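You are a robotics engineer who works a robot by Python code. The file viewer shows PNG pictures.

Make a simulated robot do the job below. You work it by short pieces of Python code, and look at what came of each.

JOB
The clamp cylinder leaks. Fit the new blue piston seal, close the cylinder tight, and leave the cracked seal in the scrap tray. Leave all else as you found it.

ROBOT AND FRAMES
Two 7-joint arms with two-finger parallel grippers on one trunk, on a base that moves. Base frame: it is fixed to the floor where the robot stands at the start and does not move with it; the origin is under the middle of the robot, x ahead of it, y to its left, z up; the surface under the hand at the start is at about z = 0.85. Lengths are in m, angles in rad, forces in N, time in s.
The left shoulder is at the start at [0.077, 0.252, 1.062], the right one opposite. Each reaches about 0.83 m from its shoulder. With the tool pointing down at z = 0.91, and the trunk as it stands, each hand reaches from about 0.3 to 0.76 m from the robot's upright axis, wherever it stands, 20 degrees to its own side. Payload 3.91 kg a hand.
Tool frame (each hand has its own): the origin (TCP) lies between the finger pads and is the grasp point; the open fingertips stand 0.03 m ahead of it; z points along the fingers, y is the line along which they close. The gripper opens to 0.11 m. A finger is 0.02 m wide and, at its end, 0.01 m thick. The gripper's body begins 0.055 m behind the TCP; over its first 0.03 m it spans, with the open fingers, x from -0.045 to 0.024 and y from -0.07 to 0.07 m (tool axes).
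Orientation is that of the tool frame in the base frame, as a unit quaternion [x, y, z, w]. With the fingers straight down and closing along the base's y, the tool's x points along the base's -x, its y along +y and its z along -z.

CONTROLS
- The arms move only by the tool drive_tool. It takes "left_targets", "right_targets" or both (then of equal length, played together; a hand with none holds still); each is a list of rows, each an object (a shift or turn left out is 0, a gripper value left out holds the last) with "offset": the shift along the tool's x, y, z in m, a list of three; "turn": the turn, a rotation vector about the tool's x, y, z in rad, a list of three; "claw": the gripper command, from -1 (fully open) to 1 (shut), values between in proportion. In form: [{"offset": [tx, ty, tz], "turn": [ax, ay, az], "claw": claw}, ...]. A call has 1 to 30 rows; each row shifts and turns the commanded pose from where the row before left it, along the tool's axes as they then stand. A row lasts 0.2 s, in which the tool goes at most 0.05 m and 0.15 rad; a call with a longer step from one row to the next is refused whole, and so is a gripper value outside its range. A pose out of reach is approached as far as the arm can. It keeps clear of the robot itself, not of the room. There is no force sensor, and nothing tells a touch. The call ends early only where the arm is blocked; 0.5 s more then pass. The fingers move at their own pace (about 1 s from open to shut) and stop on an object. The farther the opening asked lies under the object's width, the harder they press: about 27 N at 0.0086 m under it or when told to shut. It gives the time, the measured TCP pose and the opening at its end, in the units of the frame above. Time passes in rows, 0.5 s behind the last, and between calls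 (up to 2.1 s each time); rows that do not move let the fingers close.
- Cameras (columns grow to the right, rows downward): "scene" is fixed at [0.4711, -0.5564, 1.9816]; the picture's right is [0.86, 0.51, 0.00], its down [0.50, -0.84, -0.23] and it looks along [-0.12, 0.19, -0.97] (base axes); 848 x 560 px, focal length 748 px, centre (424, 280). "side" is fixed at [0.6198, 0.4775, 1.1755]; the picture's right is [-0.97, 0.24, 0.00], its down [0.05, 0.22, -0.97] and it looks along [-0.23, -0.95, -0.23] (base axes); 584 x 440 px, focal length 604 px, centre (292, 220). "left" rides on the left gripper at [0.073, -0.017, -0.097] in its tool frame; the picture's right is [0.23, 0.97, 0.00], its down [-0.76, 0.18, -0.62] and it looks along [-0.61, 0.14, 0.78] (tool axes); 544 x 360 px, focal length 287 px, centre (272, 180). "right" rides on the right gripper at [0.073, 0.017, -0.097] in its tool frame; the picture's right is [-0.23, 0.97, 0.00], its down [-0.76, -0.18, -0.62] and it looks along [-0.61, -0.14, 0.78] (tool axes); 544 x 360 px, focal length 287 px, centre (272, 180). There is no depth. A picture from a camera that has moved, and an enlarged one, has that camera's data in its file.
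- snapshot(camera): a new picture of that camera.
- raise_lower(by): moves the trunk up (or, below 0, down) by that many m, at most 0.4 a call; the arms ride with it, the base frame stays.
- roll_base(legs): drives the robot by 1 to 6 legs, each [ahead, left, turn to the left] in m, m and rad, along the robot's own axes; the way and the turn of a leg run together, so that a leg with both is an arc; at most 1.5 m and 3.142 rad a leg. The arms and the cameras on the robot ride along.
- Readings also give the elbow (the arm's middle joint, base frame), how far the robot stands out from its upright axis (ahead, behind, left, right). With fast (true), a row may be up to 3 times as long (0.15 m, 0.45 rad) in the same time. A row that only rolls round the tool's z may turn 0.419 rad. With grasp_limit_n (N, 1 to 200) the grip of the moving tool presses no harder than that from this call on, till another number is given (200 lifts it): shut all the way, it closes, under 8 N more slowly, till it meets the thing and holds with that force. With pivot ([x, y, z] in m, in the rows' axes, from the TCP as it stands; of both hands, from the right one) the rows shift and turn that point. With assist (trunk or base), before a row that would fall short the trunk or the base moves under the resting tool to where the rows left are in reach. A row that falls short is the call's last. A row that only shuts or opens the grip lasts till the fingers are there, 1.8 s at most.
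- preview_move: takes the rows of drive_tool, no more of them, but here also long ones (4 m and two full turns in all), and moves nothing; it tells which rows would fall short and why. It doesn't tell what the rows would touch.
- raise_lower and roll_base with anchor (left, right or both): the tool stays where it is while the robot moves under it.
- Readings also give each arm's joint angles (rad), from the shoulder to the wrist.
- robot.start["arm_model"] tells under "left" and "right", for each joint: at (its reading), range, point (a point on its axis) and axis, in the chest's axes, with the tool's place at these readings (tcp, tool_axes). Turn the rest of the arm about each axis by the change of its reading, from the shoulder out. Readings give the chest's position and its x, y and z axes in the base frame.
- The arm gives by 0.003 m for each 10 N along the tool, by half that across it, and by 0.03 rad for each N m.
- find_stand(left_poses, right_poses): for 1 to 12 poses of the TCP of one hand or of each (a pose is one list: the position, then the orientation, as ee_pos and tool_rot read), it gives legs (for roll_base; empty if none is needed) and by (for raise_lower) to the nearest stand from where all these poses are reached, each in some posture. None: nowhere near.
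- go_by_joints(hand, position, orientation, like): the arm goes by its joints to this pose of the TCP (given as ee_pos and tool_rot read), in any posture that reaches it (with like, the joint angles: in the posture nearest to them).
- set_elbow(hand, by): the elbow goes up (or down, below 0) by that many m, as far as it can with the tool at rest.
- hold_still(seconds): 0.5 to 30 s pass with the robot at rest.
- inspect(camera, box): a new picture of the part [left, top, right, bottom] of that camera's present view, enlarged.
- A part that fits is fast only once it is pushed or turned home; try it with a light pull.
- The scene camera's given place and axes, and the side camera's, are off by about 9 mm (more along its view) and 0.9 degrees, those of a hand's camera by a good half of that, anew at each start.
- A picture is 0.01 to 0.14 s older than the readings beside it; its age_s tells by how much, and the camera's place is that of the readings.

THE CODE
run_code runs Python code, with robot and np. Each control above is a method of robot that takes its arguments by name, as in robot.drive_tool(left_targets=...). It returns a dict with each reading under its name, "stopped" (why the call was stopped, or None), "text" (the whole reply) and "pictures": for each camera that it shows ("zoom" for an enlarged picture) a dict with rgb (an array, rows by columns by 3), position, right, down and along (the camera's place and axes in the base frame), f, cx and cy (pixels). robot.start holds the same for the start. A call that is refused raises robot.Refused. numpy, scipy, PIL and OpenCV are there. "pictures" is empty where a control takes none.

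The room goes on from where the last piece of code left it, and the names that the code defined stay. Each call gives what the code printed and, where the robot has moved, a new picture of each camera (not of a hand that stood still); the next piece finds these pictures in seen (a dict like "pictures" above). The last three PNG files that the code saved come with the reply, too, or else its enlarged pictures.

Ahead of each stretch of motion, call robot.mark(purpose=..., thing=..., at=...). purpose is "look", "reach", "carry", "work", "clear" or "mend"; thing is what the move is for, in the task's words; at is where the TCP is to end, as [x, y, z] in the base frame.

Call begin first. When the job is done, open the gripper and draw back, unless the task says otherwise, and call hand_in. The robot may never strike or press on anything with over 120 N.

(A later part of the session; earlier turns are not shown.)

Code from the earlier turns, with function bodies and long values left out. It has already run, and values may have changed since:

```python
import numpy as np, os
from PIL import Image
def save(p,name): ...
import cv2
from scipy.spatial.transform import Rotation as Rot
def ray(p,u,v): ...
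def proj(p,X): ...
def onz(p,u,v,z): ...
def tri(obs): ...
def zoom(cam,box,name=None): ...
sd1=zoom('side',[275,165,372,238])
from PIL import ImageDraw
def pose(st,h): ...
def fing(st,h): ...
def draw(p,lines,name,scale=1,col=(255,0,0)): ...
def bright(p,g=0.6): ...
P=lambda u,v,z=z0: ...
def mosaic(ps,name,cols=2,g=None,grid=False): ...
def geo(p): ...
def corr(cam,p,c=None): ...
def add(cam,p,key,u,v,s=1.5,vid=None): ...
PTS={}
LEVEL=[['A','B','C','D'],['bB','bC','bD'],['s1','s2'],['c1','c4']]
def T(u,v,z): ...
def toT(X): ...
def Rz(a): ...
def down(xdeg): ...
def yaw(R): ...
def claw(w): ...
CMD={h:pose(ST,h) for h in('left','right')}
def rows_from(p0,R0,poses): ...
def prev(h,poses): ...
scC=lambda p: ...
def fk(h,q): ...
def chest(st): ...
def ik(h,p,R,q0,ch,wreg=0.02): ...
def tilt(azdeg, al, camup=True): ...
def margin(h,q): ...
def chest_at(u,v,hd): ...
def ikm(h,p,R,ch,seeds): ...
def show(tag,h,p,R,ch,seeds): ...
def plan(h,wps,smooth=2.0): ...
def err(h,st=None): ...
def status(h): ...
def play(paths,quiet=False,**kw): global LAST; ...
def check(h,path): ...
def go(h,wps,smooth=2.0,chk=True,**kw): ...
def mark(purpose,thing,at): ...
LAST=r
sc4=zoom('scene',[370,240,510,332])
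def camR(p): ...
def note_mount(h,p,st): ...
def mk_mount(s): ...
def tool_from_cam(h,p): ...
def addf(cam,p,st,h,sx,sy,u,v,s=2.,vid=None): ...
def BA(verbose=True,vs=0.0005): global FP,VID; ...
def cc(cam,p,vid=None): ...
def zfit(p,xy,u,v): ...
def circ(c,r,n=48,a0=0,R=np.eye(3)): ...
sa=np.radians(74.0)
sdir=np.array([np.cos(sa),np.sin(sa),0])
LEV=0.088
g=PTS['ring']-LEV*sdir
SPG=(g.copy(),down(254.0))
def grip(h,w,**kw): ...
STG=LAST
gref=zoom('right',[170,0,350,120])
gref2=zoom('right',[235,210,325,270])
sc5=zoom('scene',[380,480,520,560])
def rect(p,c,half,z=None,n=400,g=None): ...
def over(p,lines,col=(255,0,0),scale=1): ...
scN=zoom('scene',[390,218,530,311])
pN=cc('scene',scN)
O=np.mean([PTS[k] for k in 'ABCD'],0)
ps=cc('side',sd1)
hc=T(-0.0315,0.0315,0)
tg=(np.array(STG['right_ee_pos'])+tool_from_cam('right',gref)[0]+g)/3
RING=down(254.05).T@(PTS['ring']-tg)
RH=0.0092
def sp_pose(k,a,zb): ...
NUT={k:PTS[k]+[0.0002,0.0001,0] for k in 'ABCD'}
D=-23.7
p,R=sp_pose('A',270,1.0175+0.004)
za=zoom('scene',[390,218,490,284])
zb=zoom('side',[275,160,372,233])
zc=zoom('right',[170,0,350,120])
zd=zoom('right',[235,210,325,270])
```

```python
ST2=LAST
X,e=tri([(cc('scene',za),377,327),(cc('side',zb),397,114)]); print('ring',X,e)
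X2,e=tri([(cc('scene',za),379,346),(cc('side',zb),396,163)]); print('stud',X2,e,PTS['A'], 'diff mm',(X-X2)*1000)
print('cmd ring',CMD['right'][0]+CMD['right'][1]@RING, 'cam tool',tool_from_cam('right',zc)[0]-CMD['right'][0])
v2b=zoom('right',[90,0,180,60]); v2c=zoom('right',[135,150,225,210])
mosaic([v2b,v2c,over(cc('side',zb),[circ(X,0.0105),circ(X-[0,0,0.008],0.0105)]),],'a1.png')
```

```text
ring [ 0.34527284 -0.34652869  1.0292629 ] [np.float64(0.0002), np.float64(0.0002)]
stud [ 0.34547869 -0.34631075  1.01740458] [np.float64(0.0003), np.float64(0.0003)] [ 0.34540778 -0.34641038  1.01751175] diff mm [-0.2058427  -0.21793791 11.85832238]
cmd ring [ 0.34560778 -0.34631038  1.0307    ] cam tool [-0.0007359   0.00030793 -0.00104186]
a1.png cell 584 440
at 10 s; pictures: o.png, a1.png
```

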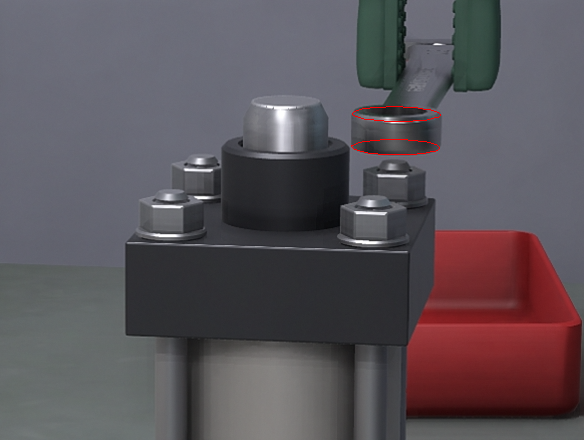

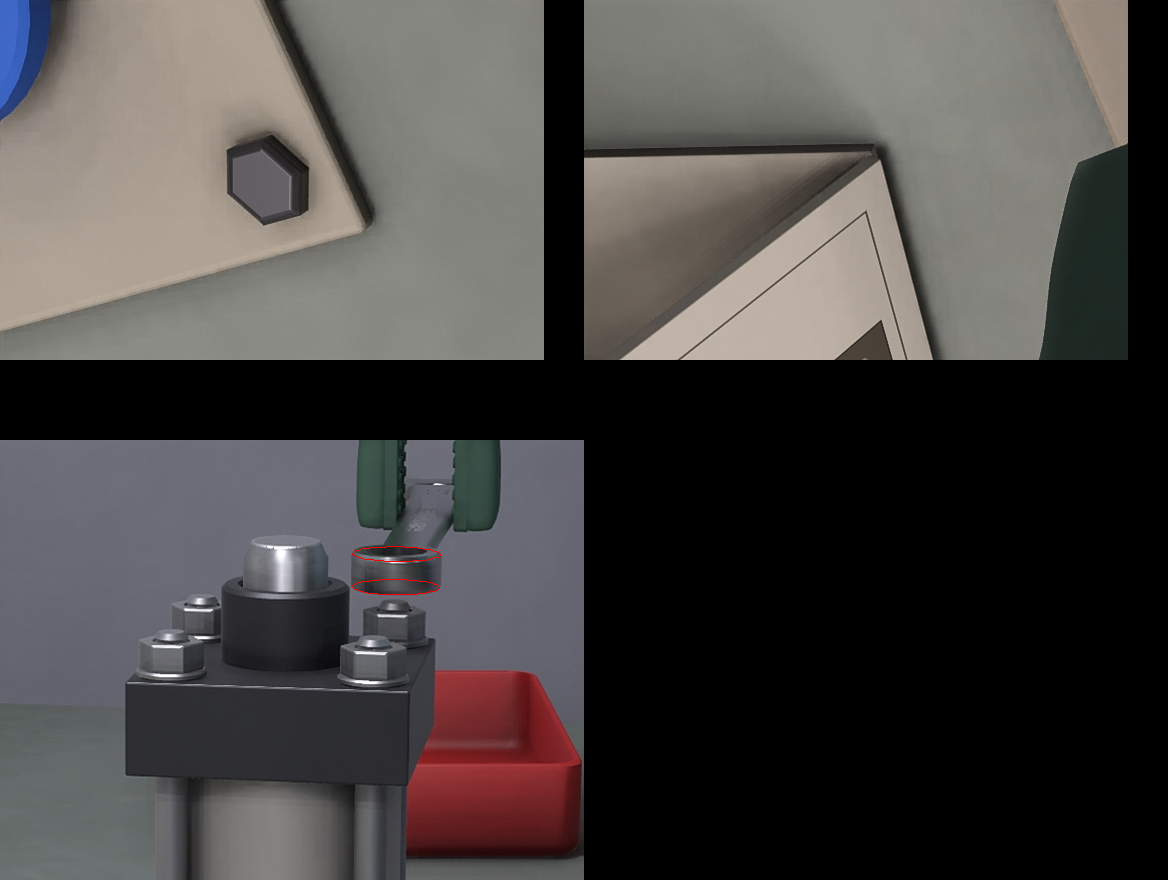

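```python
add('right',v2b,'s1',260,184,vid='r2'); add('right',v2c,'c1',282,212,vid='r2'); add('right',zc,'bB',125,336,1.,vid='r2'); add('right',zc,'bA',409,271,1.,vid='r2'); add('scene',sc4,'bA',163,294)
LEVEL[1].append('bA')
def draw(p,lines,name,scale=1,col=(255,0,0)):
    im=Image.fromarray(np.asarray(p['rgb']).astype(np.uint8))
    if scale!=1: im=im.resize((int(im.width*scale),int(im.height*scale)),Image.LANCZOS)
    d=ImageDraw.Draw(im)
    for L in lines:
        uv=proj(p,np.array(L))*scale
        if len(uv)==1:
            u,v=uv[0]; d.line([(u-4,v),(u+4,v)],fill=col); d.line([(u,v-4),(u,v+4)],fill=col)
        else: d.line([tuple(x) for x in uv],fill=col)
    if name: im.save(name)
    return im
def over(p,lines,col=(255,0,0),scale=1):
    im=draw(p,lines,None,scale=scale,col=col); q=dict(p); q['rgb']=np.asarray(im)
    for k in('f','cx','cy'): q[k]=p[k]*scale
    return q
RH=0.0094
for k in NUT: NUT[k]=NUT[k]+[0.00015,0.00015,0]
p,R=sp_pose('A',270,1.0100)
mark('work','nut',p)
r=go('right',[dict(p=p,R=R,v=0.003)],smooth=1.)
def look():
    global za,zb,zc
    za=zoom('scene',[400,222,510,302]); zb=zoom('side',[272,160,369,233]); zc=zoom('right',[170,0,350,120])
    a=np.asarray(za['rgb']); b=np.asarray(zb['rgb']); c=cv2.resize(np.asarray(zc['rgb']),(181,120))
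    M=np.zeros((560,848+584,3),np.uint8); M[:,:848]=a; M[:440,848:]=b; M[440:,848:848+181]=c
    Image.fromarray(M).save('a1.png')
look()
```

```text
right t=11.4 p [0.3078, -0.4274, 1.0404] yaw 246.5 open 0.0133 err mm [-2.2 -0.9  0.5] deg [ 0.16 -0.03  0.19] q [0.735, 1.826, 0.34, 2.334, 2.115, -1.745, -0.326]
at 11 s; pictures: scene, right, side, a1.png
```

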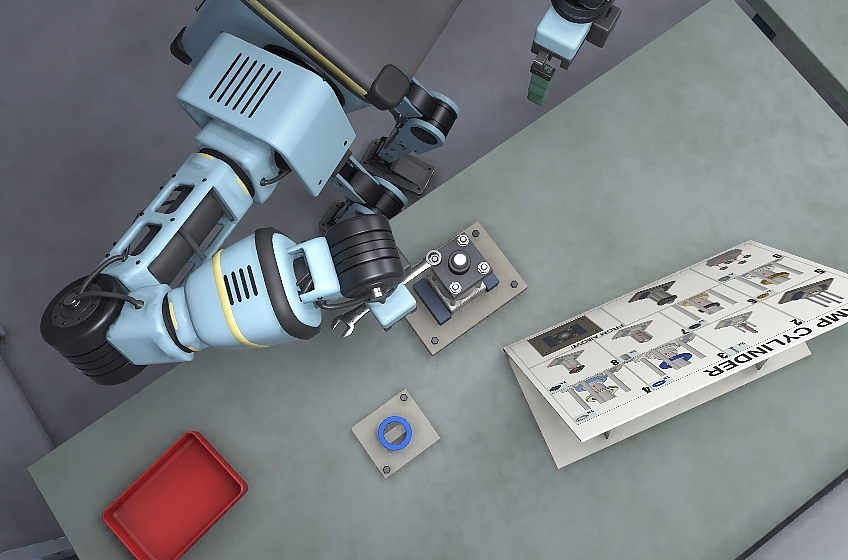

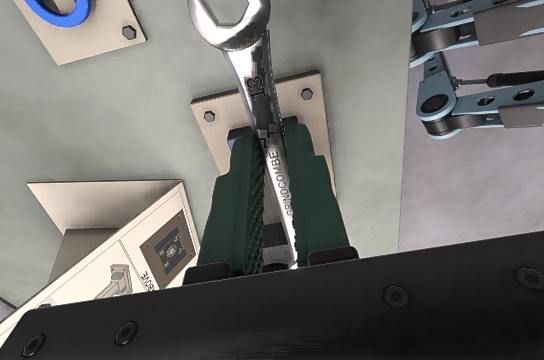

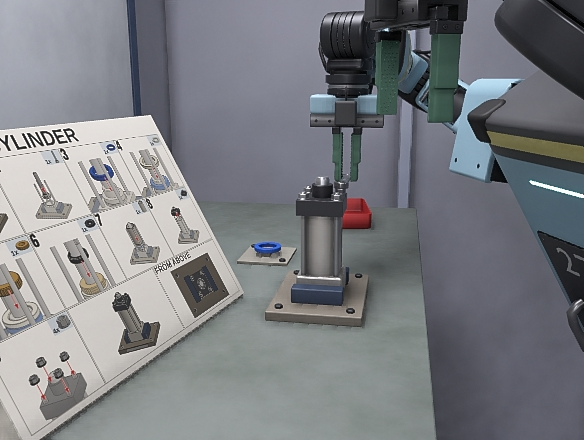

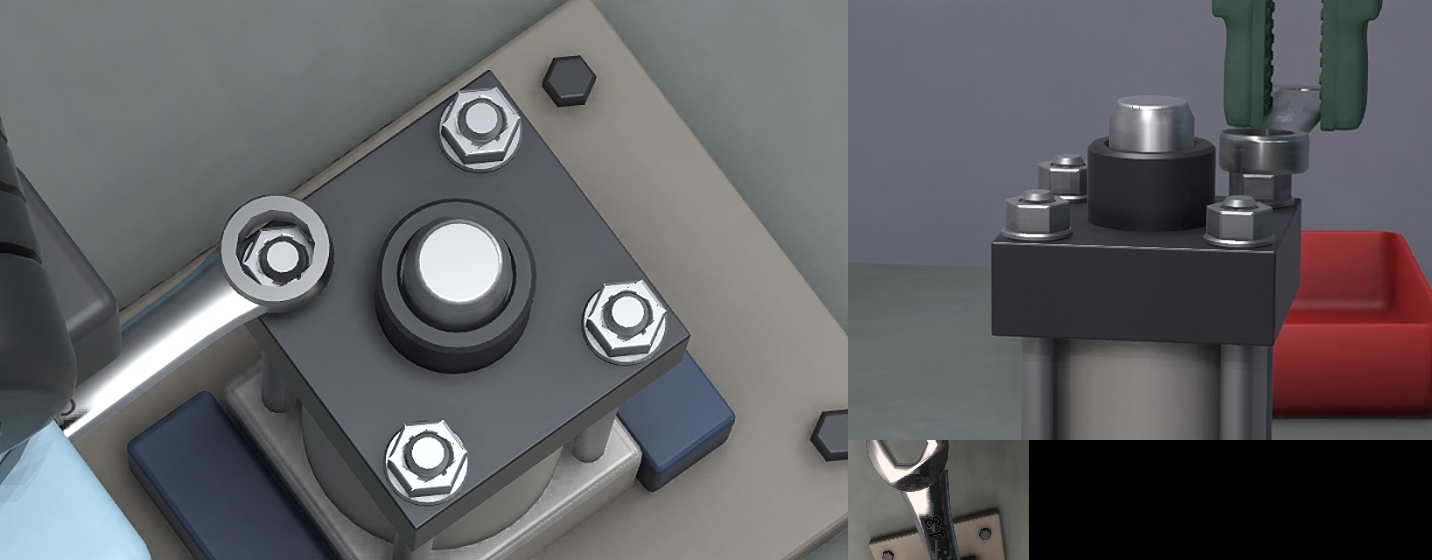

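```python
X,e=tri([(cc('scene',za),276,248),(cc('side',zb),1264-848,136)]); print('ring',X,e,(X-PTS['A'])*1000)
t,R=tool_from_cam('right',zc); print('cam tool',(t-CMD['right'][0])*1000, np.degrees(Rot.from_matrix(R@CMD['right'][1].T).as_rotvec()))
c=chest(LAST); a,b,_=fk('right',LAST['right_joint angles']); print('fk',(c[0]+c[1]@a-CMD['right'][0])*1000, c[0])
c=chest(ST2); a,b,_=fk('right',ST2['right_joint angles']); print('fk prev',(c[0]+c[1]@a-sp_pose('A',270,1.0213)[0])*1000,c[0])
zd=zoom('right',[235,210,325,270]); ze=zoom('scene',[405,235,465,275])
mosaic([gref,zc,gref2,zd],'a1.png',g=0.8)
q=rect(cc('scene',ze),X,0.016,n=640); 
save(over(q,[circ(X,0.0075,12,np.radians(D)),circ(X,0.0105),[PTS['A']*[1,1,0]+[0,0,X[2]]]]),'a2.png')
```

```text
ring [ 0.34466524 -0.34680491  1.02388978] [np.float64(0.0), np.float64(0.0)] [-0.74253939 -0.39452562  6.37803463]
cam tool [-0.49437716 -0.3285612   0.89446812] [ 0.12389514 -0.15728436  0.10315733]
fk [-0.04124844  0.35351107 -0.20429296] [ 0.0605 -0.0595  1.0739]
fk prev [ 0.81372656  0.45466146 -1.17186257] [ 0.0606 -0.0593  1.0739]
a1.png cell 544 360
at 11 s; pictures: a1.png, a2.png
```

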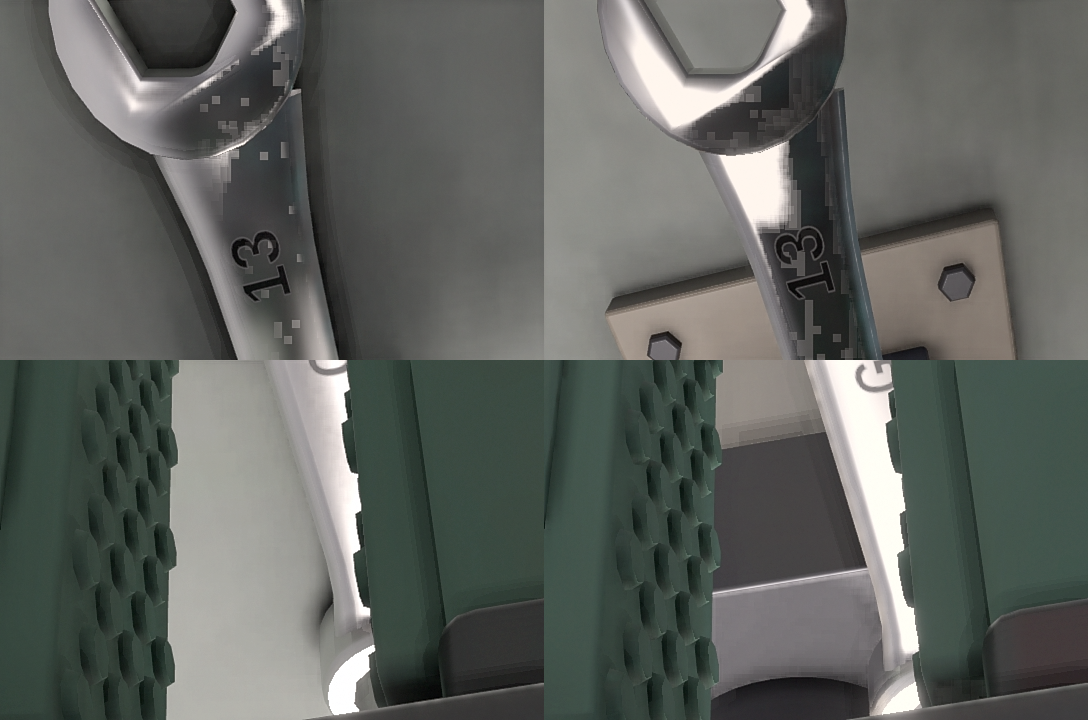

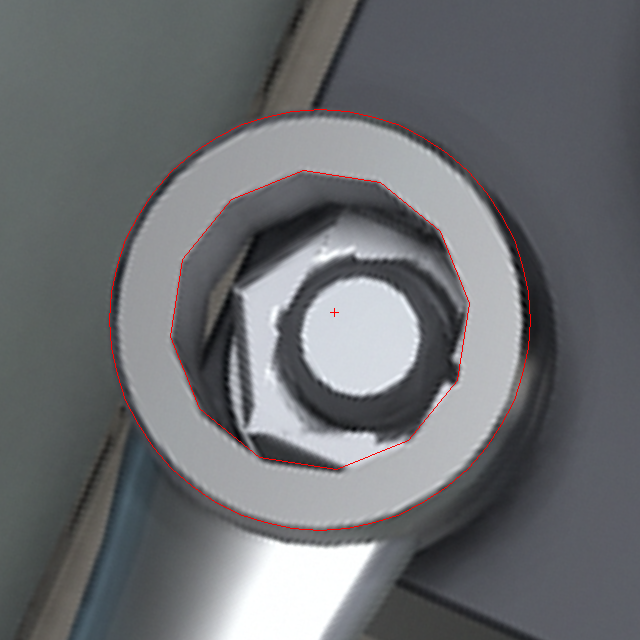

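```python
def Ry(a): return Rot.from_rotvec([0,a,0]).as_matrix()
# spanner's frame in the tool: SP=(ring's top centre, rotation); its axes equal the tool's when it lies square
t0,R0=CMD['right']
RING0=RING.copy(); PIV=np.array([0,0,0.026])
def set_pitch(deg):
    global RING,RSP,PITCH
    PITCH=deg; RSP=Ry(np.radians(-deg)); RING=PIV+RSP@(RING0-PIV)
set_pitch(3.6); print(RING,R0.T@(X-t0))
def sp_pose(k,a,zb,d=(0,0,0)):
    R=down(a+D)@RSP.T; c=NUT[k].copy(); c[2]=zb+RH
    return c+np.array(d)-R@RING,R
p,R=sp_pose('A',270,1.0163,(0.0005,0.0,0))
mark('mend','spanner',p)
r=go('right',[dict(p=p,R=R,v=0.003)],smooth=1.)
def ringfit(guess,show=True,r_out=0.0102):
    """fit the ring's outer top edge in the scene zoom at a given height"""
    return None
look()
```

```text
[-0.08740502 -0.00049804  0.01494909] [-0.08689712  0.00024329  0.01596932]
right t=12.6 p [0.3101, -0.4255, 1.0458] yaw 246.4 open 0.0133 err mm [-1.  -0.5 -0.3] deg [-0.12  0.02  0.09] q [0.67, 1.929, 0.374, 2.32, 2.14, -1.719, -0.337]
at 13 s; pictures: scene, right, side, a1.png
```

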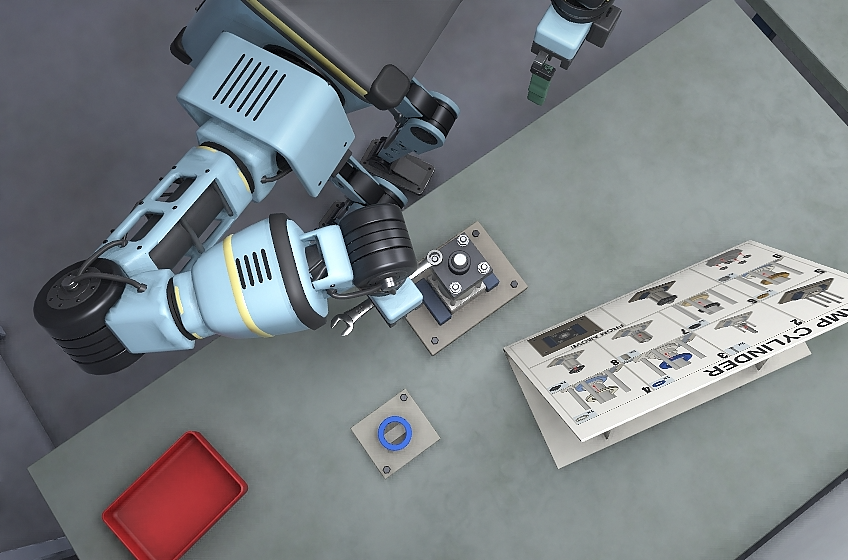

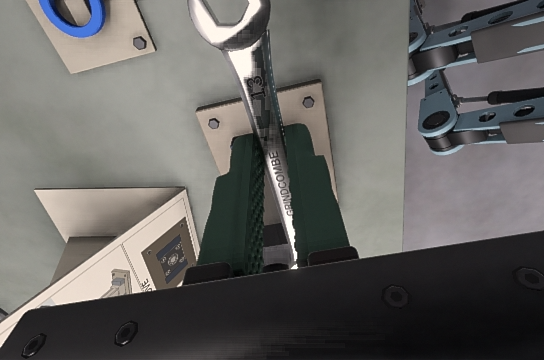

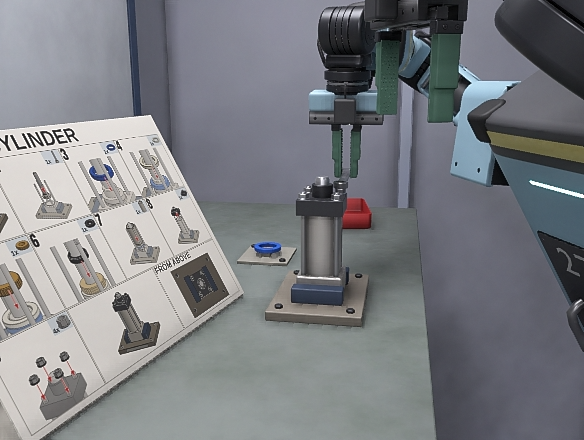

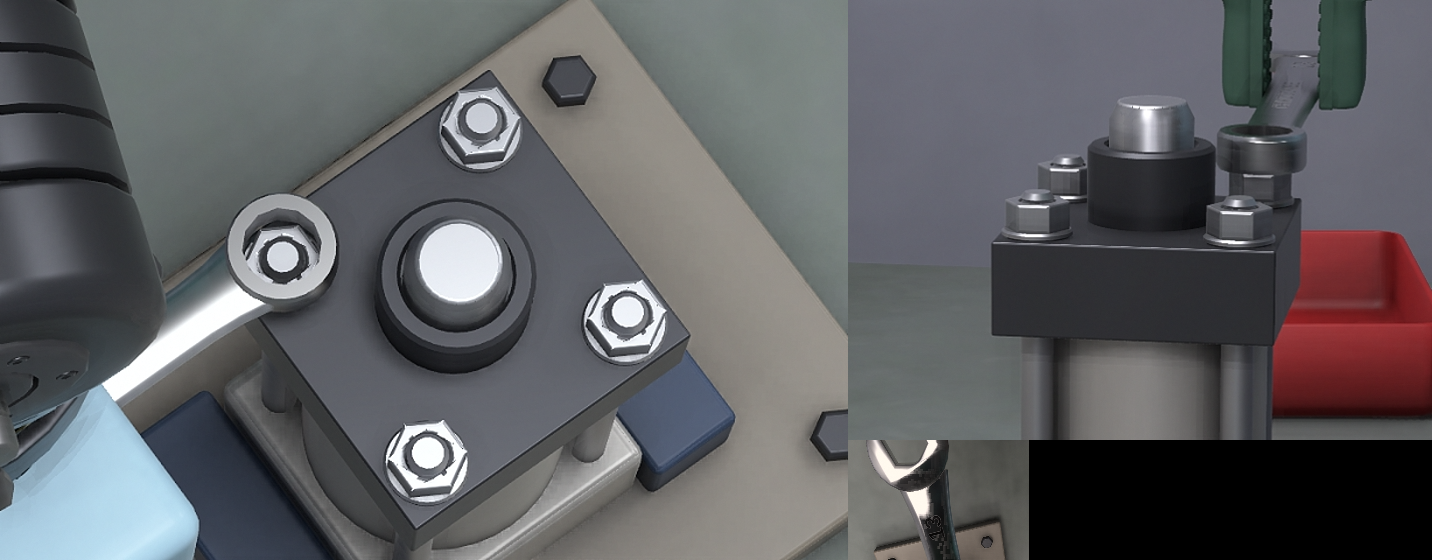

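```python
from scipy.ndimage import map_coordinates, gaussian_filter
from scipy.optimize import minimize
def grads(p,s):
    I=np.asarray(p['rgb']).astype(float); I=np.log(I+25)*60
    return [gaussian_filter(I,(s,s,0),order=o) for o in((0,1,0),(1,0,0))]
def edge_score(G,p,L,cap=6.):
    uv=proj(p,np.asarray(L)); m=(uv[1:]+uv[:-1])/2-0.5; t=uv[1:]-uv[:-1]; ln=np.linalg.norm(t,axis=1)+1e-9; n=np.stack([-t[:,1],t[:,0]],1)/ln[:,None]
    g2=0
    for c in range(3):
        gx=map_coordinates(G[0][...,c],[m[:,1],m[:,0]],order=1); gy=map_coordinates(G[1][...,c],[m[:,1],m[:,0]],order=1)
        g2=g2+(gx*n[:,0]+gy*n[:,1])**2
    return (np.tanh(np.sqrt(g2/3)/cap)*cap*ln).sum()
def seg(a,b,n=10): return np.linspace(a,b,n+1)
def poly(c,r,n,a0,m=4,R=np.eye(3)):
    P=np.array(circ(c,r,n,a0,R)); return np.vstack([np.linspace(P[i],P[i+1],m,endpoint=False) for i in range(n)]+[P[-1:]])
def arc(c,r,a0,a1,n=30): a=np.linspace(a0,a1,n+1); return np.array(c)+np.stack([r*np.cos(a),r*np.sin(a),0*a],1)
def azi(p,c): d=np.array(p['position'])-c; return np.arctan2(d[1],d[0])
def sil(p,c,r,z0,z1):
    d=(np.array(p['position'])-c)[:2]; a=azi(p,c); b=np.arccos(min(1,r/np.linalg.norm(d)))
    return [seg(c*[1,1,0]+[r*np.cos(a+s*b),r*np.sin(a+s*b),z0],c*[1,1,0]+[r*np.cos(a+s*b),r*np.sin(a+s*b),z1]) for s in(1,-1)]
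def fit(model,pics,x0,step,sig=(3,1.2),wts=None):
    x=np.array(x0,float); step=np.array(step,float)
    for s in sig:
        Gs=[grads(p,s) for p in pics]
        f=lambda y:-sum((wts[i] if wts else 1)*sum(edge_score(Gs[i],p,L,cap=7/s) for L in model(x+y*step,i,p)) for i,p in enumerate(pics))
        r=minimize(f,np.zeros(len(x)),method='Nelder-Mead',options=dict(initial_simplex=np.vstack([np.zeros(len(x)),np.eye(len(x))*s/3]),xatol=0.01,fatol=0.01,maxiter=600))
        x=x+r.x*step
    return x
def ring_model(ang):
    def m(x,i,p):
        c=x[:3]; a=azi(p,c)
        if abs(p['along'][2])>0.5: return [arc(c,0.0101,0,2*np.pi,60),poly(c,0.0075,12,ang)]
        return sil(p,c,0.0105,c[2]-0.001,c[2]-0.007)+[arc(c,0.0102,a+2.0,a+2.85),arc(c,0.0102,a-2.85,a-2.0),arc(c-[0,0,0.008],0.0102,a-1.3,a+1.3)]
    return m
def ringfit(k,a,pics=None,x0=None):
    pics=pics or [cc('scene',za),cc('side',zb)]
    x0=CMD['right'][0]+CMD['right'][1]@RING+[-0.0005,0,-0.0012] if x0 is None else x0
    m=ring_model(np.radians(a+D)); x=fit(m,pics,x0,[0.0005]*3)
    print('ring',np.round(x,4),'off stud mm',np.round((x-STUD[k])*1000,2),'vs cmd',np.round((x-CMD['right'][0]-CMD['right'][1]@RING)*1000,2))
    ims=[]
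    for i,p in enumerate(pics):
        q=over(p,m(x,i,p),scale=2); u,v=proj(q,x).astype(int); im=np.pad(q['rgb'],((220,220),(220,220),(0,0)))[v:v+440,u:u+440]; ims.append({'rgb':im})
    mosaic(ims,'a2.png',cols=3); return x
def stud_model(x,i,p):
    c=x[:3]; n=c-[0,0,0.0019]; a=azi(p,c)
    if abs(p['along'][2])>0.5: return [arc(c,0.003,0,2*np.pi,30),poly(n,0.0074,6,np.radians(D))]
    return sil(p,c,0.0075*abs(np.cos(((a+np.pi/2-np.radians(D))+np.pi/6)%(np.pi/3)-np.pi/6)),c[2]-0.003,c[2]-0.007)+[arc(c,0.003,a+2.2,a+4.08)]
STUD={}; pics=[pN,cc('side',sd1)]; L0=[];L1=[]
for k in 'ABCD':
    STUD[k]=fit(stud_model,pics,PTS[k],[0.0003]*3,sig=(1.5,1.)); print(k,np.round(STUD[k],4),np.round((STUD[k]-PTS[k])*1000,2)); L0+=stud_model(STUD[k],0,pics[0]); L1+=stud_model(STUD[k],1,pics[1])
mosaic([over(pics[0],L0),over(pics[1],L1)],'a1.png')
x=ringfit('A',270)
```

```text
A [ 0.3457 -0.346   1.0169] [ 0.31  0.38 -0.64]
B [ 0.3882 -0.365   1.0167] [ 0.16  0.09 -0.83]
C [ 0.407  -0.3227  1.0176] [0.03 0.19 0.07]
D [ 0.3647 -0.3038  1.0178] [0.19 0.04 0.26]
a1.png cell 848 560
ring [ 0.3456 -0.3461  1.0246] off stud mm [-0.17 -0.07  7.69] vs cmd [-0.7   0.06 -1.14]
a2.png cell 440 440
at 13 s; pictures: a1.png, a2.png
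```

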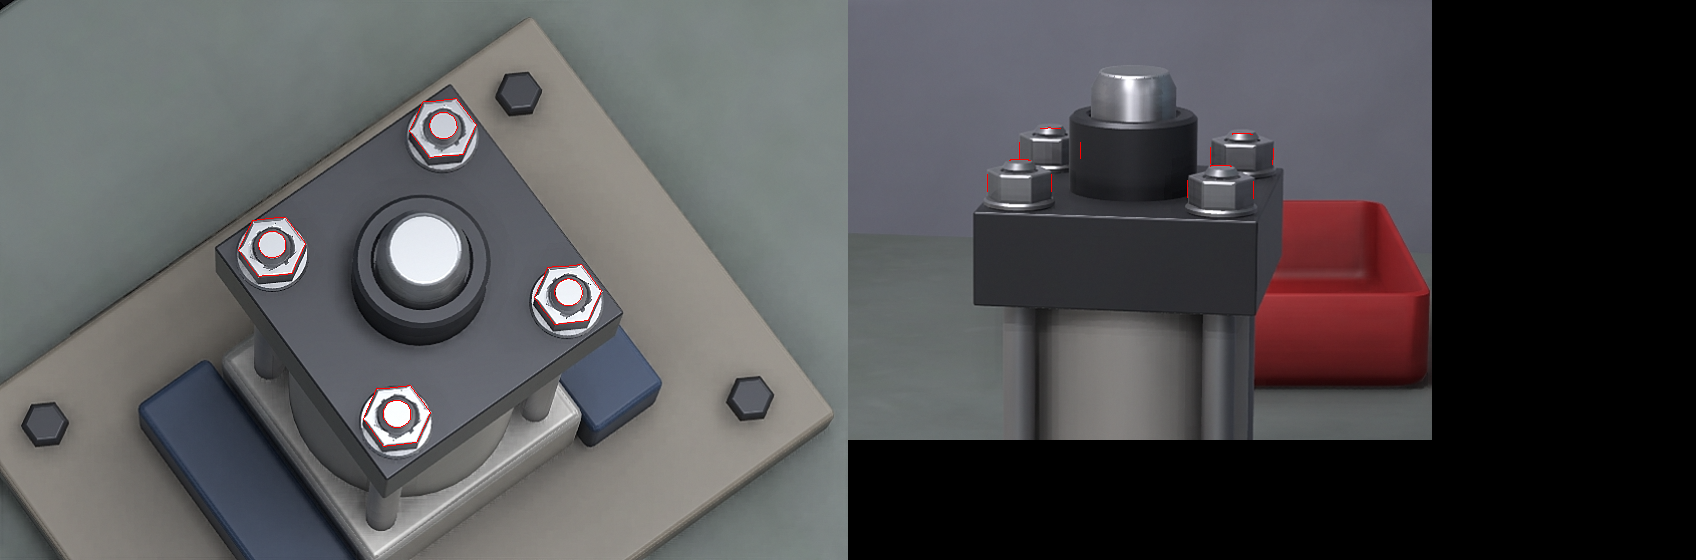

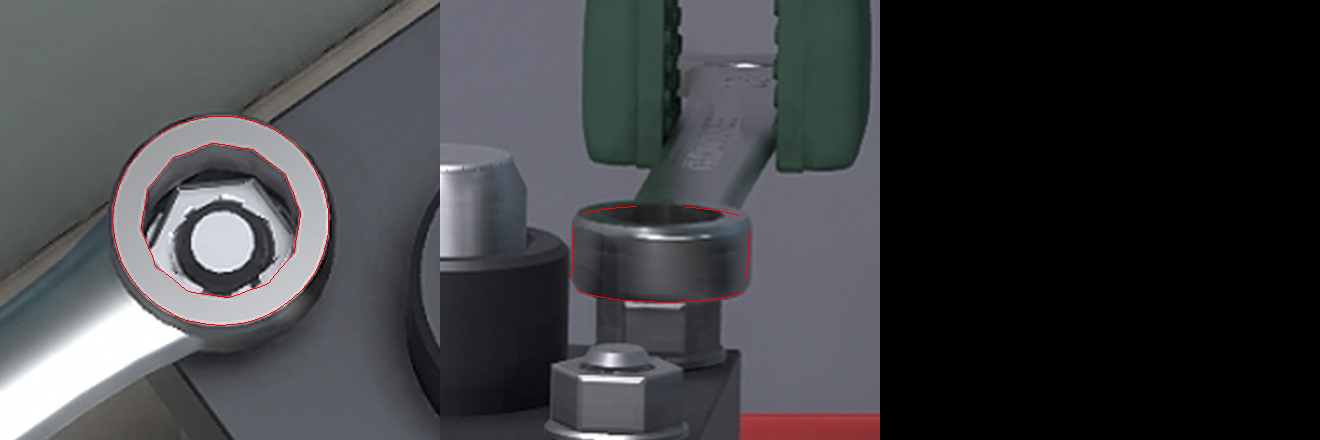

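```python
for k in 'ABCD':
    u,v=proj(pN,STUD[k]); STUD[k]=onz(pN,u,v,1.0175); print(k,np.round(STUD[k],5))
O=np.mean([STUD[k] for k in 'ABCD'],0); print(O,[np.round(toT(STUD[k])*1000,2) for k in 'ABCD'])
def nudge(h,d,v=0.002,smooth=1.,**kw): return go(h,[dict(p=CMD[h][0]+np.array(d),v=v)],smooth=smooth,chk=False,**kw)
mark('work','nut',CMD['right'][0]-[0,0,0.0065])
r=nudge('right',[0,0,-0.003],v=0.0015)
look(); x=ringfit('A',270)
```

```text
A [ 0.3458  -0.34617  1.0175 ]
B [ 0.38831 -0.36521  1.0175 ]
C [ 0.40704 -0.32273  1.0175 ]
D [ 0.36467 -0.30376  1.0175 ]
[ 0.37645204 -0.3344693   1.0175    ] [array([ -23.28,  -23.12, 1017.5 ]), array([  23.29,  -23.3 , 1017.5 ]), array([  23.21,   23.12, 1017.5 ]), array([ -23.21,   23.3 , 1017.5 ])]
right t=13.4 p [0.3107, -0.4256, 1.0447] yaw 246.3 open 0.0133 err mm [-0.4 -0.6  1.6] deg [ 0.26 -0.15  0.03] q [0.675, 1.918, 0.368, 2.323, 2.135, -1.717, -0.335]
ring [ 0.3455 -0.346   1.0224] off stud mm [-0.26  0.17  4.85] vs cmd [-0.72  0.15 -0.35]
a2.png cell 440 440
at 13 s; pictures: scene, side, a1.png, a2.png
```

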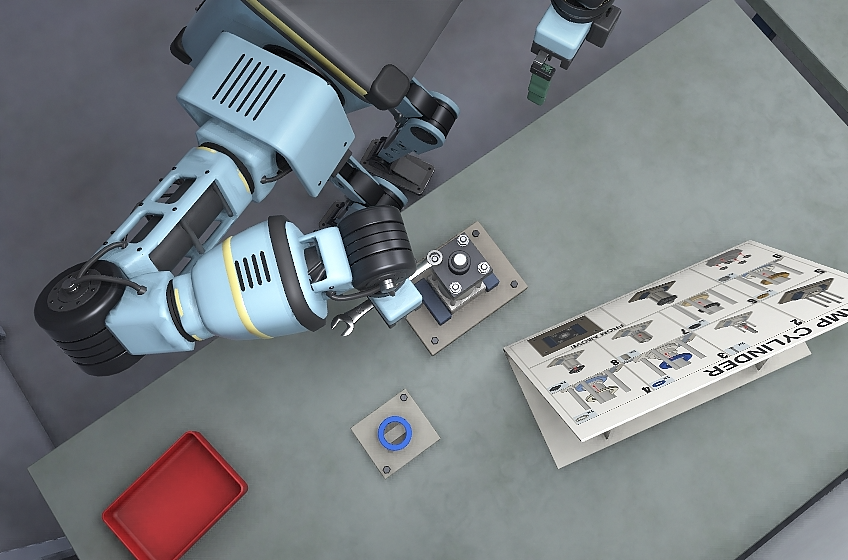

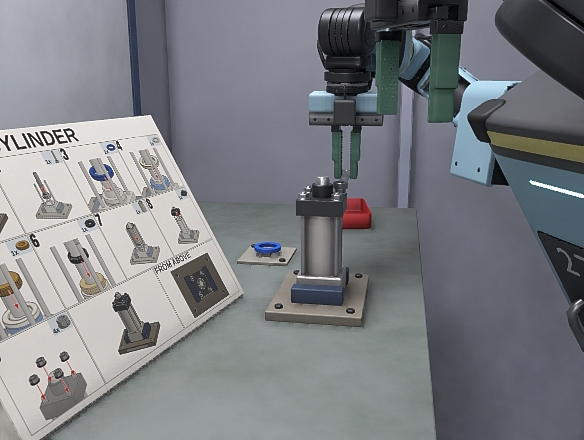

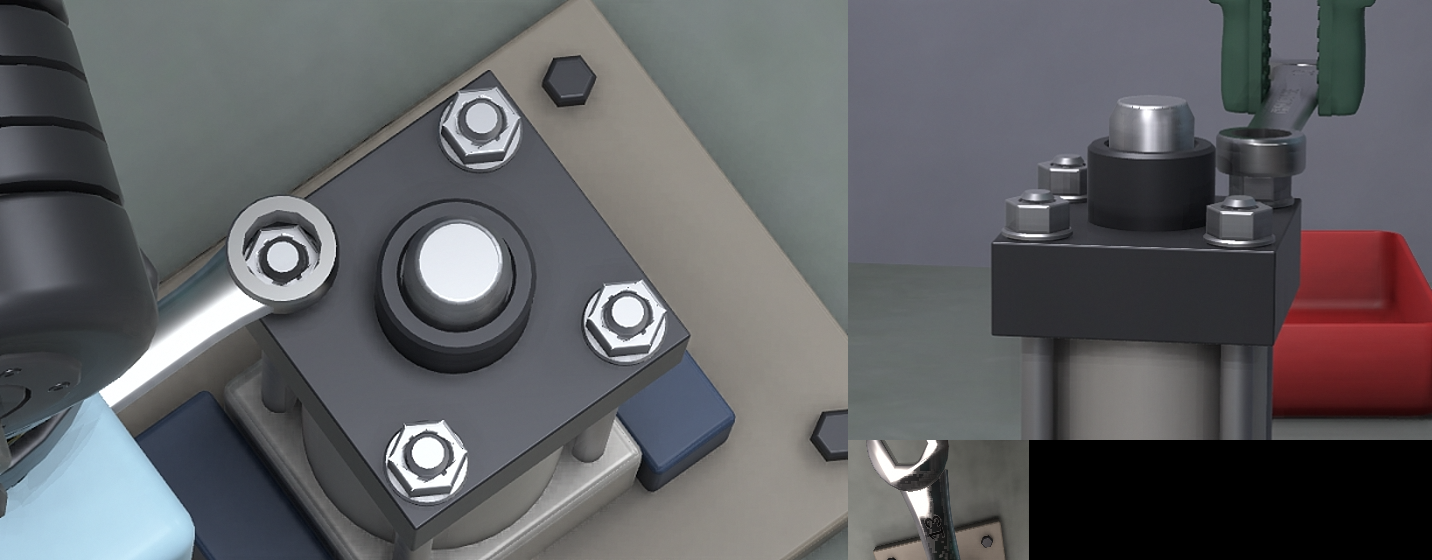

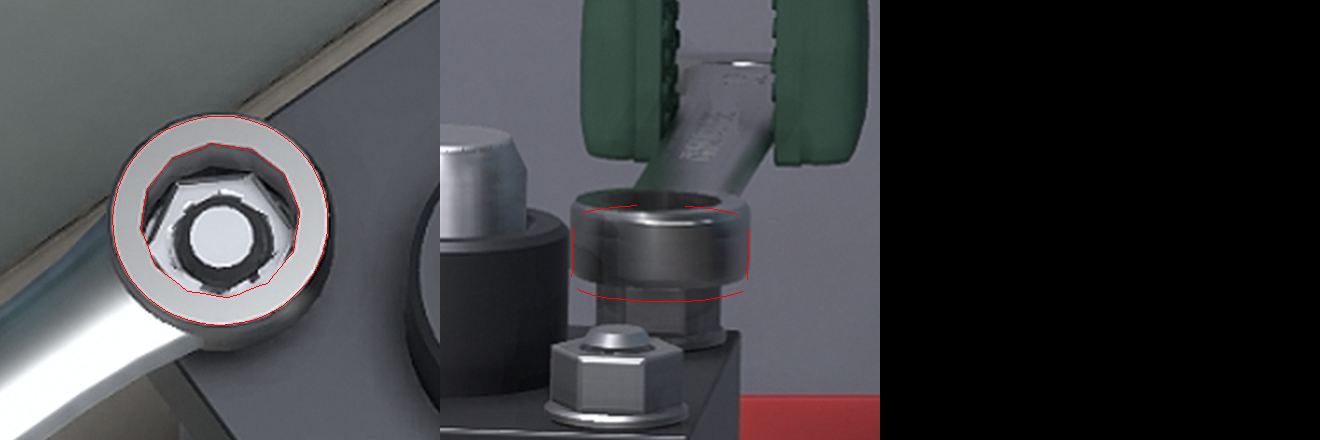

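```python
pics=[cc('scene',za),cc('side',zb)]
x=ringfit('A',270,x0=np.array([0.3457,-0.3463,1.0239]))
p0=pics[0]
m=lambda y,i,p:[poly(np.array([y[0],y[1],x[2]]),y[2],12,y[3],m=8)]
y=fit(m,[p0],[x[0],x[1],0.0075,np.radians(D)],[0.0002,0.0002,0.0002,0.03],sig=(1.2,0.8)); print('ring 12-gon',np.round(y[:3]*1000,2),np.degrees(y[3]))
m2=lambda y,i,p:[arc(np.array([y[0],y[1],x[2]]),y[2],0,2*np.pi,90)]
y2=fit(m2,[p0],[x[0],x[1],0.0101],[0.0002]*3,sig=(1.2,0.8)); print('ring outer',np.round(y2*1000,2))
for k in 'ABCD':
    m3=lambda y,i,p:[poly(np.array([y[0],y[1],1.0156]),y[2],6,y[3],m=8)]
    y3=fit(m3,[pN],[STUD[k][0],STUD[k][1],0.0074,np.radians(D)],[0.0002,0.0002,0.0002,0.03],sig=(1.2,0.8)); print(k,'hex',np.round(y3[:3]*1000,2),np.degrees(y3[3]))
    m4=lambda y,i,p:[arc(np.array([y[0],y[1],1.0175]),y[2],0,2*np.pi,60)]
    y4=fit(m4,[pN],[STUD[k][0],STUD[k][1],0.003],[0.0002]*3,sig=(1.2,0.8)); print(k,'stud',np.round(y4*1000,2))
q=rect(p0,np.r_[STUD['A'][:2],1.0156],0.014,n=700)
save(over(q,[poly(np.r_[y[:2],1.0156],y[2],12,y[3]),poly(np.r_[STUD['A'][:2],1.0156],0.0075,6,np.radians(D))]),'a1.png')
zs=zoom('side',[320,165,365,200],'a3')
```

```text
ring [ 0.3457 -0.3463  1.024 ] off stud mm [-0.12 -0.17  6.52] vs cmd [-0.58 -0.18  1.32]
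a2.png cell 440 440
ring 12-gon [ 345.7  -346.34    7.51] -22.545437848105635
ring outer [ 345.73 -346.32   10.19]
A hex [ 345.92 -346.16    7.4 ] -23.821211996050714
A stud [ 345.85 -346.24    3.09]
B hex [ 388.31 -365.21    7.24] -24.948321541861436
B stud [ 388.32 -365.12    3.11]
C hex [ 407.12 -322.64    7.31] -24.915430389843113
C stud [ 407.17 -322.68    3.07]
D hex [ 364.73 -303.82    7.36] -23.474137596304583
D stud [ 364.69 -303.82    3.09]
at 13 s; pictures: a2.png, a1.png, a3.png
```

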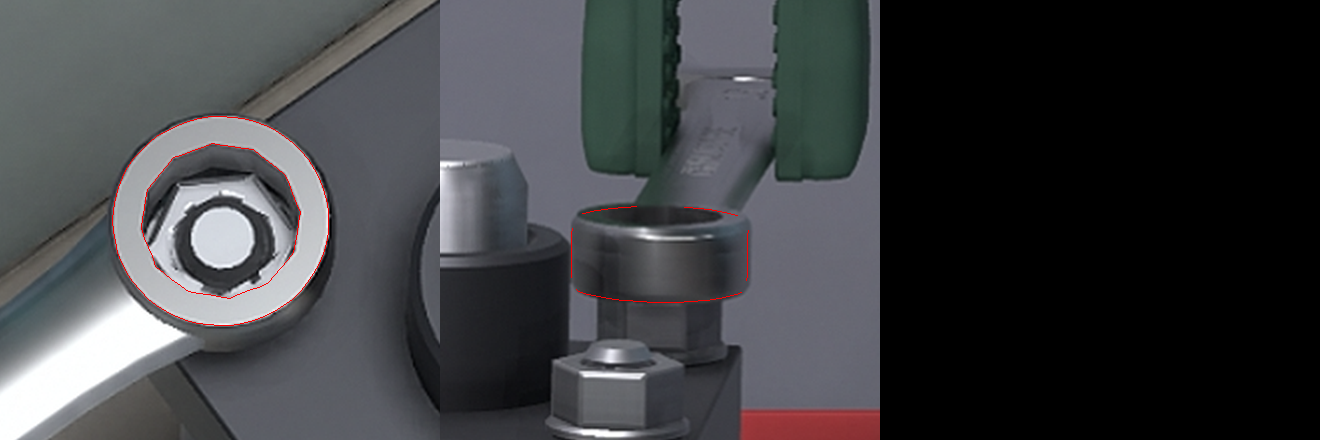

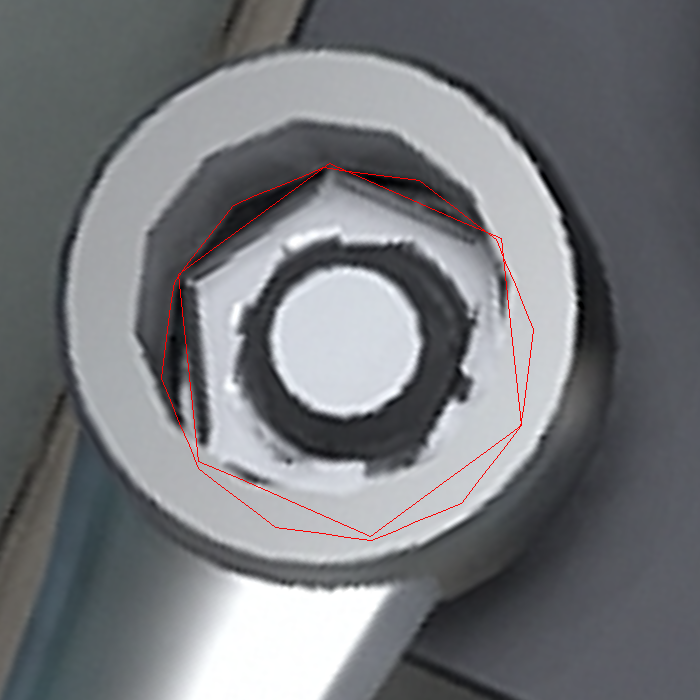

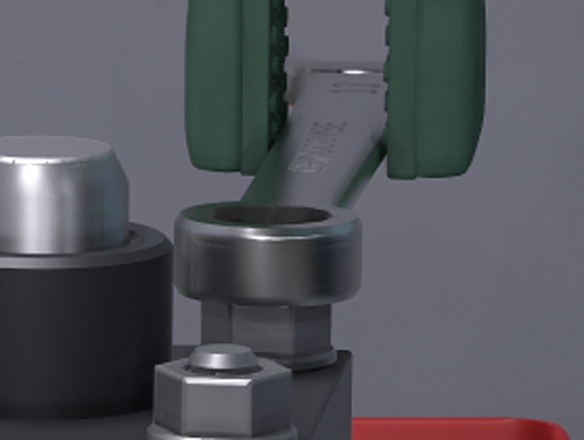

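```python
zo=zoom('scene',[310,295,380,341]); po=cc('scene',zo)
t,R=CMD['right']; c=t+R@(PIV+RSP@np.array([0.07,0,-0.003])); print(c)
q=rect(po,c,0.025,n=1000,g=0.8); save(q,'a1.png')
zj=zoom('right',[170,0,290,80],'a2')
```

```text
[ 0.28232356 -0.49056752  1.02015911]
at 13 s; pictures: a1.png, a2.png
```

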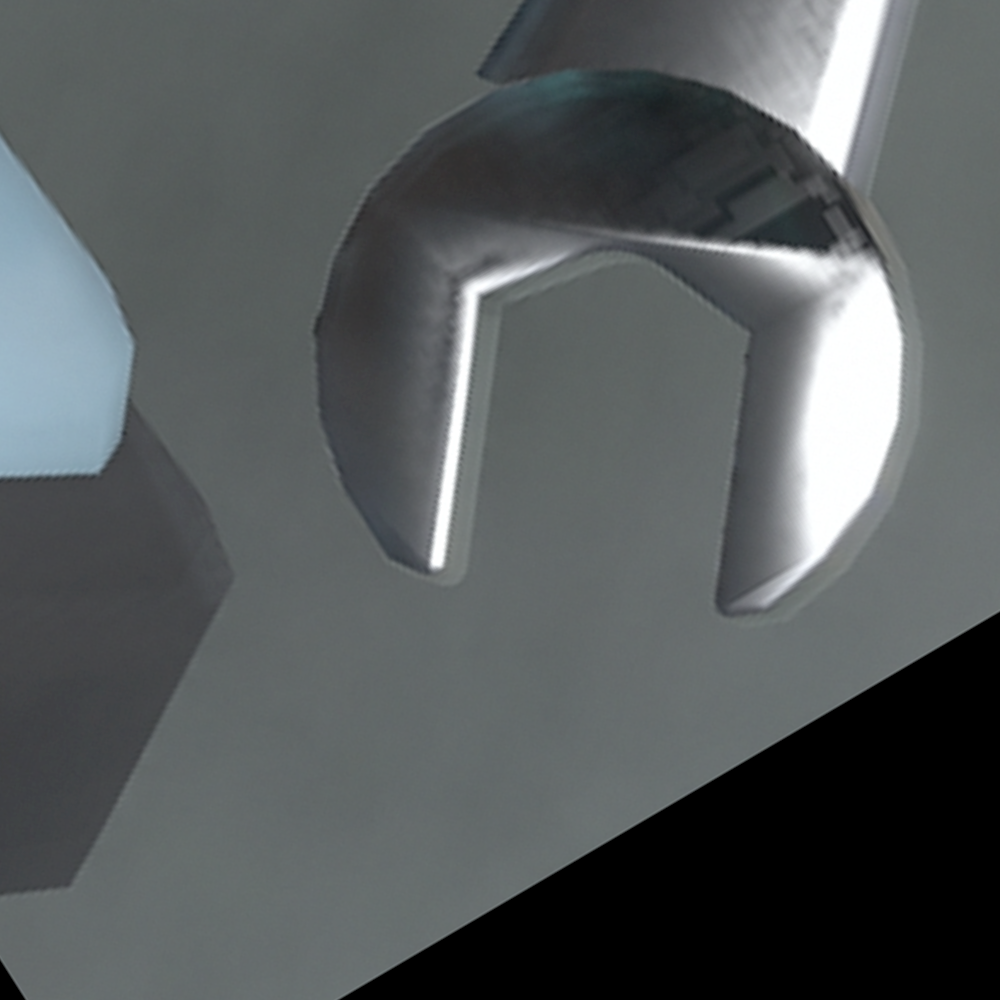

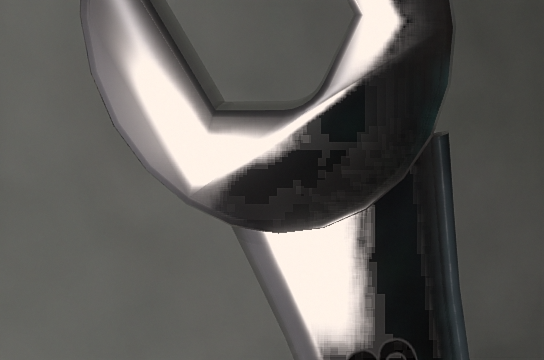

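```python
t,R=CMD['right']
set_pitch(5.0)
zj_=(t+R@(PIV+RSP@np.array([0.0626,0,-0.0013-0.003])))[2]; print('jaw top z',zj_)
pw=onz(q,606,389.5,c[2]); u,v=proj(po,pw); pw=onz(po,u,v,zj_)
JAW=R.T@(pw-t)+RSP@np.array([0,0,0.003])+[0,-0.0004,0]; print(JAW)
JOFF=16.6
def jaw_pose(k,ja,back=0.,zc=1.0134,d=(0,0,0)):
    """ja: table angle in which the jaw's mouth points; back: how far it is drawn off the nut"""
    R=down(ja-JOFF+D)@RSP.T; a=np.radians(ja+D); c=STUD[k].copy(); c[2]=zc
    c=c-back*np.array([np.cos(a),np.sin(a),0])+np.array(d)
    return c-R@JAW,R
p,R2=jaw_pose('A',120,0.018,1.016)
mark('carry','spanner',p)
up=t+[-0.004,-0.008,0.035]
r=go('right',[dict(p=t+[0,0,0.012],v=0.008),dict(p=up,R=down(232)@RSP.T,v=0.02),dict(p=(up+p)/2+[0,-0.005,0.015],R=down(160)@RSP.T),dict(p=p+[0,0,0.025],R=down(95)@RSP.T),dict(p=p+[0,0,0.008],R=R2),dict(p=p,v=0.006)],smooth=1.5)
look()
```

```text
jaw top z 1.0199283678404258
[ 0.06260007 -0.00298588  0.03016876]
right t=18.9 p [0.3403, -0.4278, 1.0406] yaw 79.9 open 0.0133 err mm [1.2 0.7 0. ] deg [ 0.27 -0.15  0.23] q [0.796, 2.302, -0.042, 2.231, 2.361, -1.274, 2.19]
at 19 s; pictures: scene, right, side, a1.png
```

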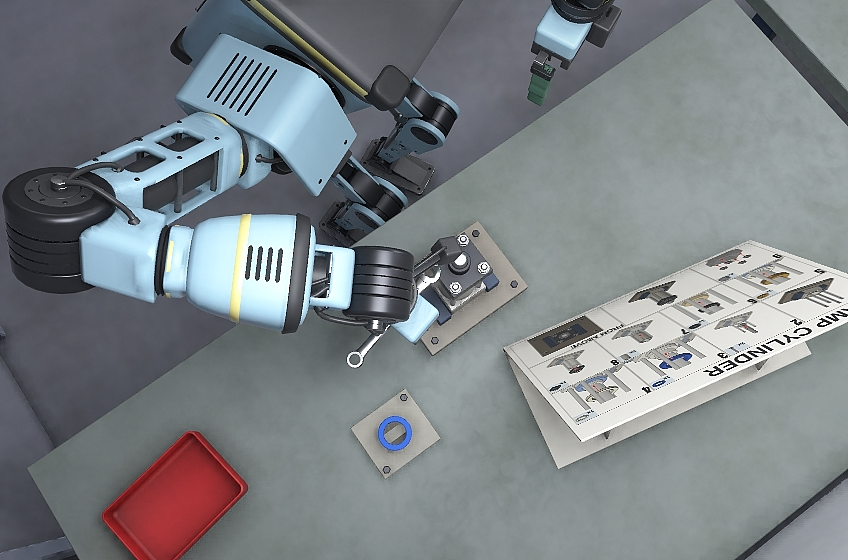

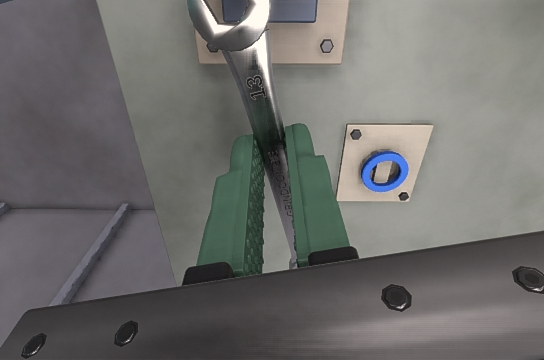

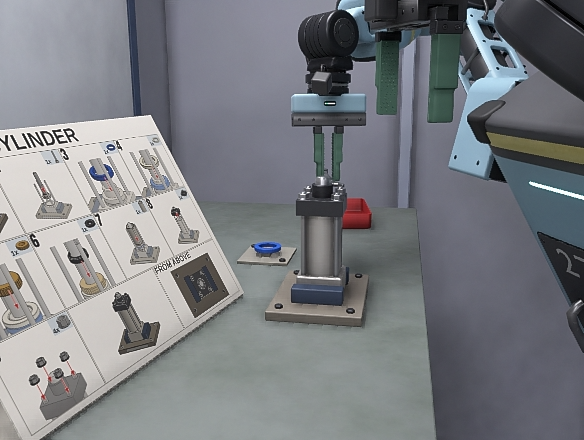

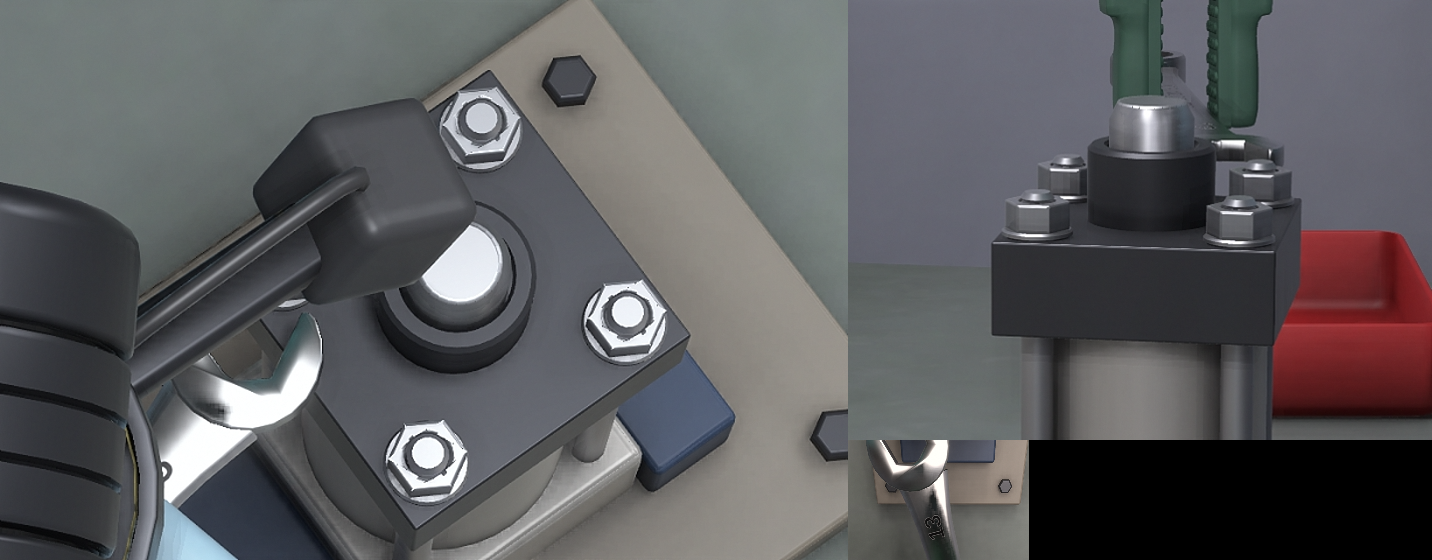

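```python
def jaw_lines(c,ang,top=0.003):
    Rr=Rz(ang); f=lambda x,y,z=top: c+Rr@np.array([x,y,z])
    L=[seg(f(-0.00375,s*0.0068),f(0.0098,s*0.0068)) for s in(1,-1)]+[seg(f(-0.00375,s*0.0068),f(-0.0066,s*0.0018),4) for s in(1,-1)]
    L.append(arc(f(-0.0012,0),0.0146,ang+0.75,ang+2*np.pi-0.75,40))
    return L
def jaw_cmd():
    t,R=CMD['right']; return t+R@JAW, np.radians(yaw(R@RSP)+JOFF)
c,ang=jaw_cmd(); print(c,np.degrees(ang)-D)
zs=zoom('side',[310,165,360,202])
Ls=jaw_lines(c,ang)+jaw_lines(c,ang,-0.003)[:2]
mosaic([over(cc('scene',za),jaw_lines(c,ang)),over(cc('side',zs),Ls),over(cc('right',zc),jaw_lines(c,ang)),zs],'a1.png')
v3a=zoom('right',[300,10,390,70]); v3b=zoom('right',[335,120,455,200+8]); mosaic([v3a,v3b],'a2.png')
```

```text
[ 0.34777236 -0.36406432  1.016     ] 119.99999999999999
a1.png cell 848 560
a2.png cell 544 360
at 19 s; pictures: a1.png, a2.png
```

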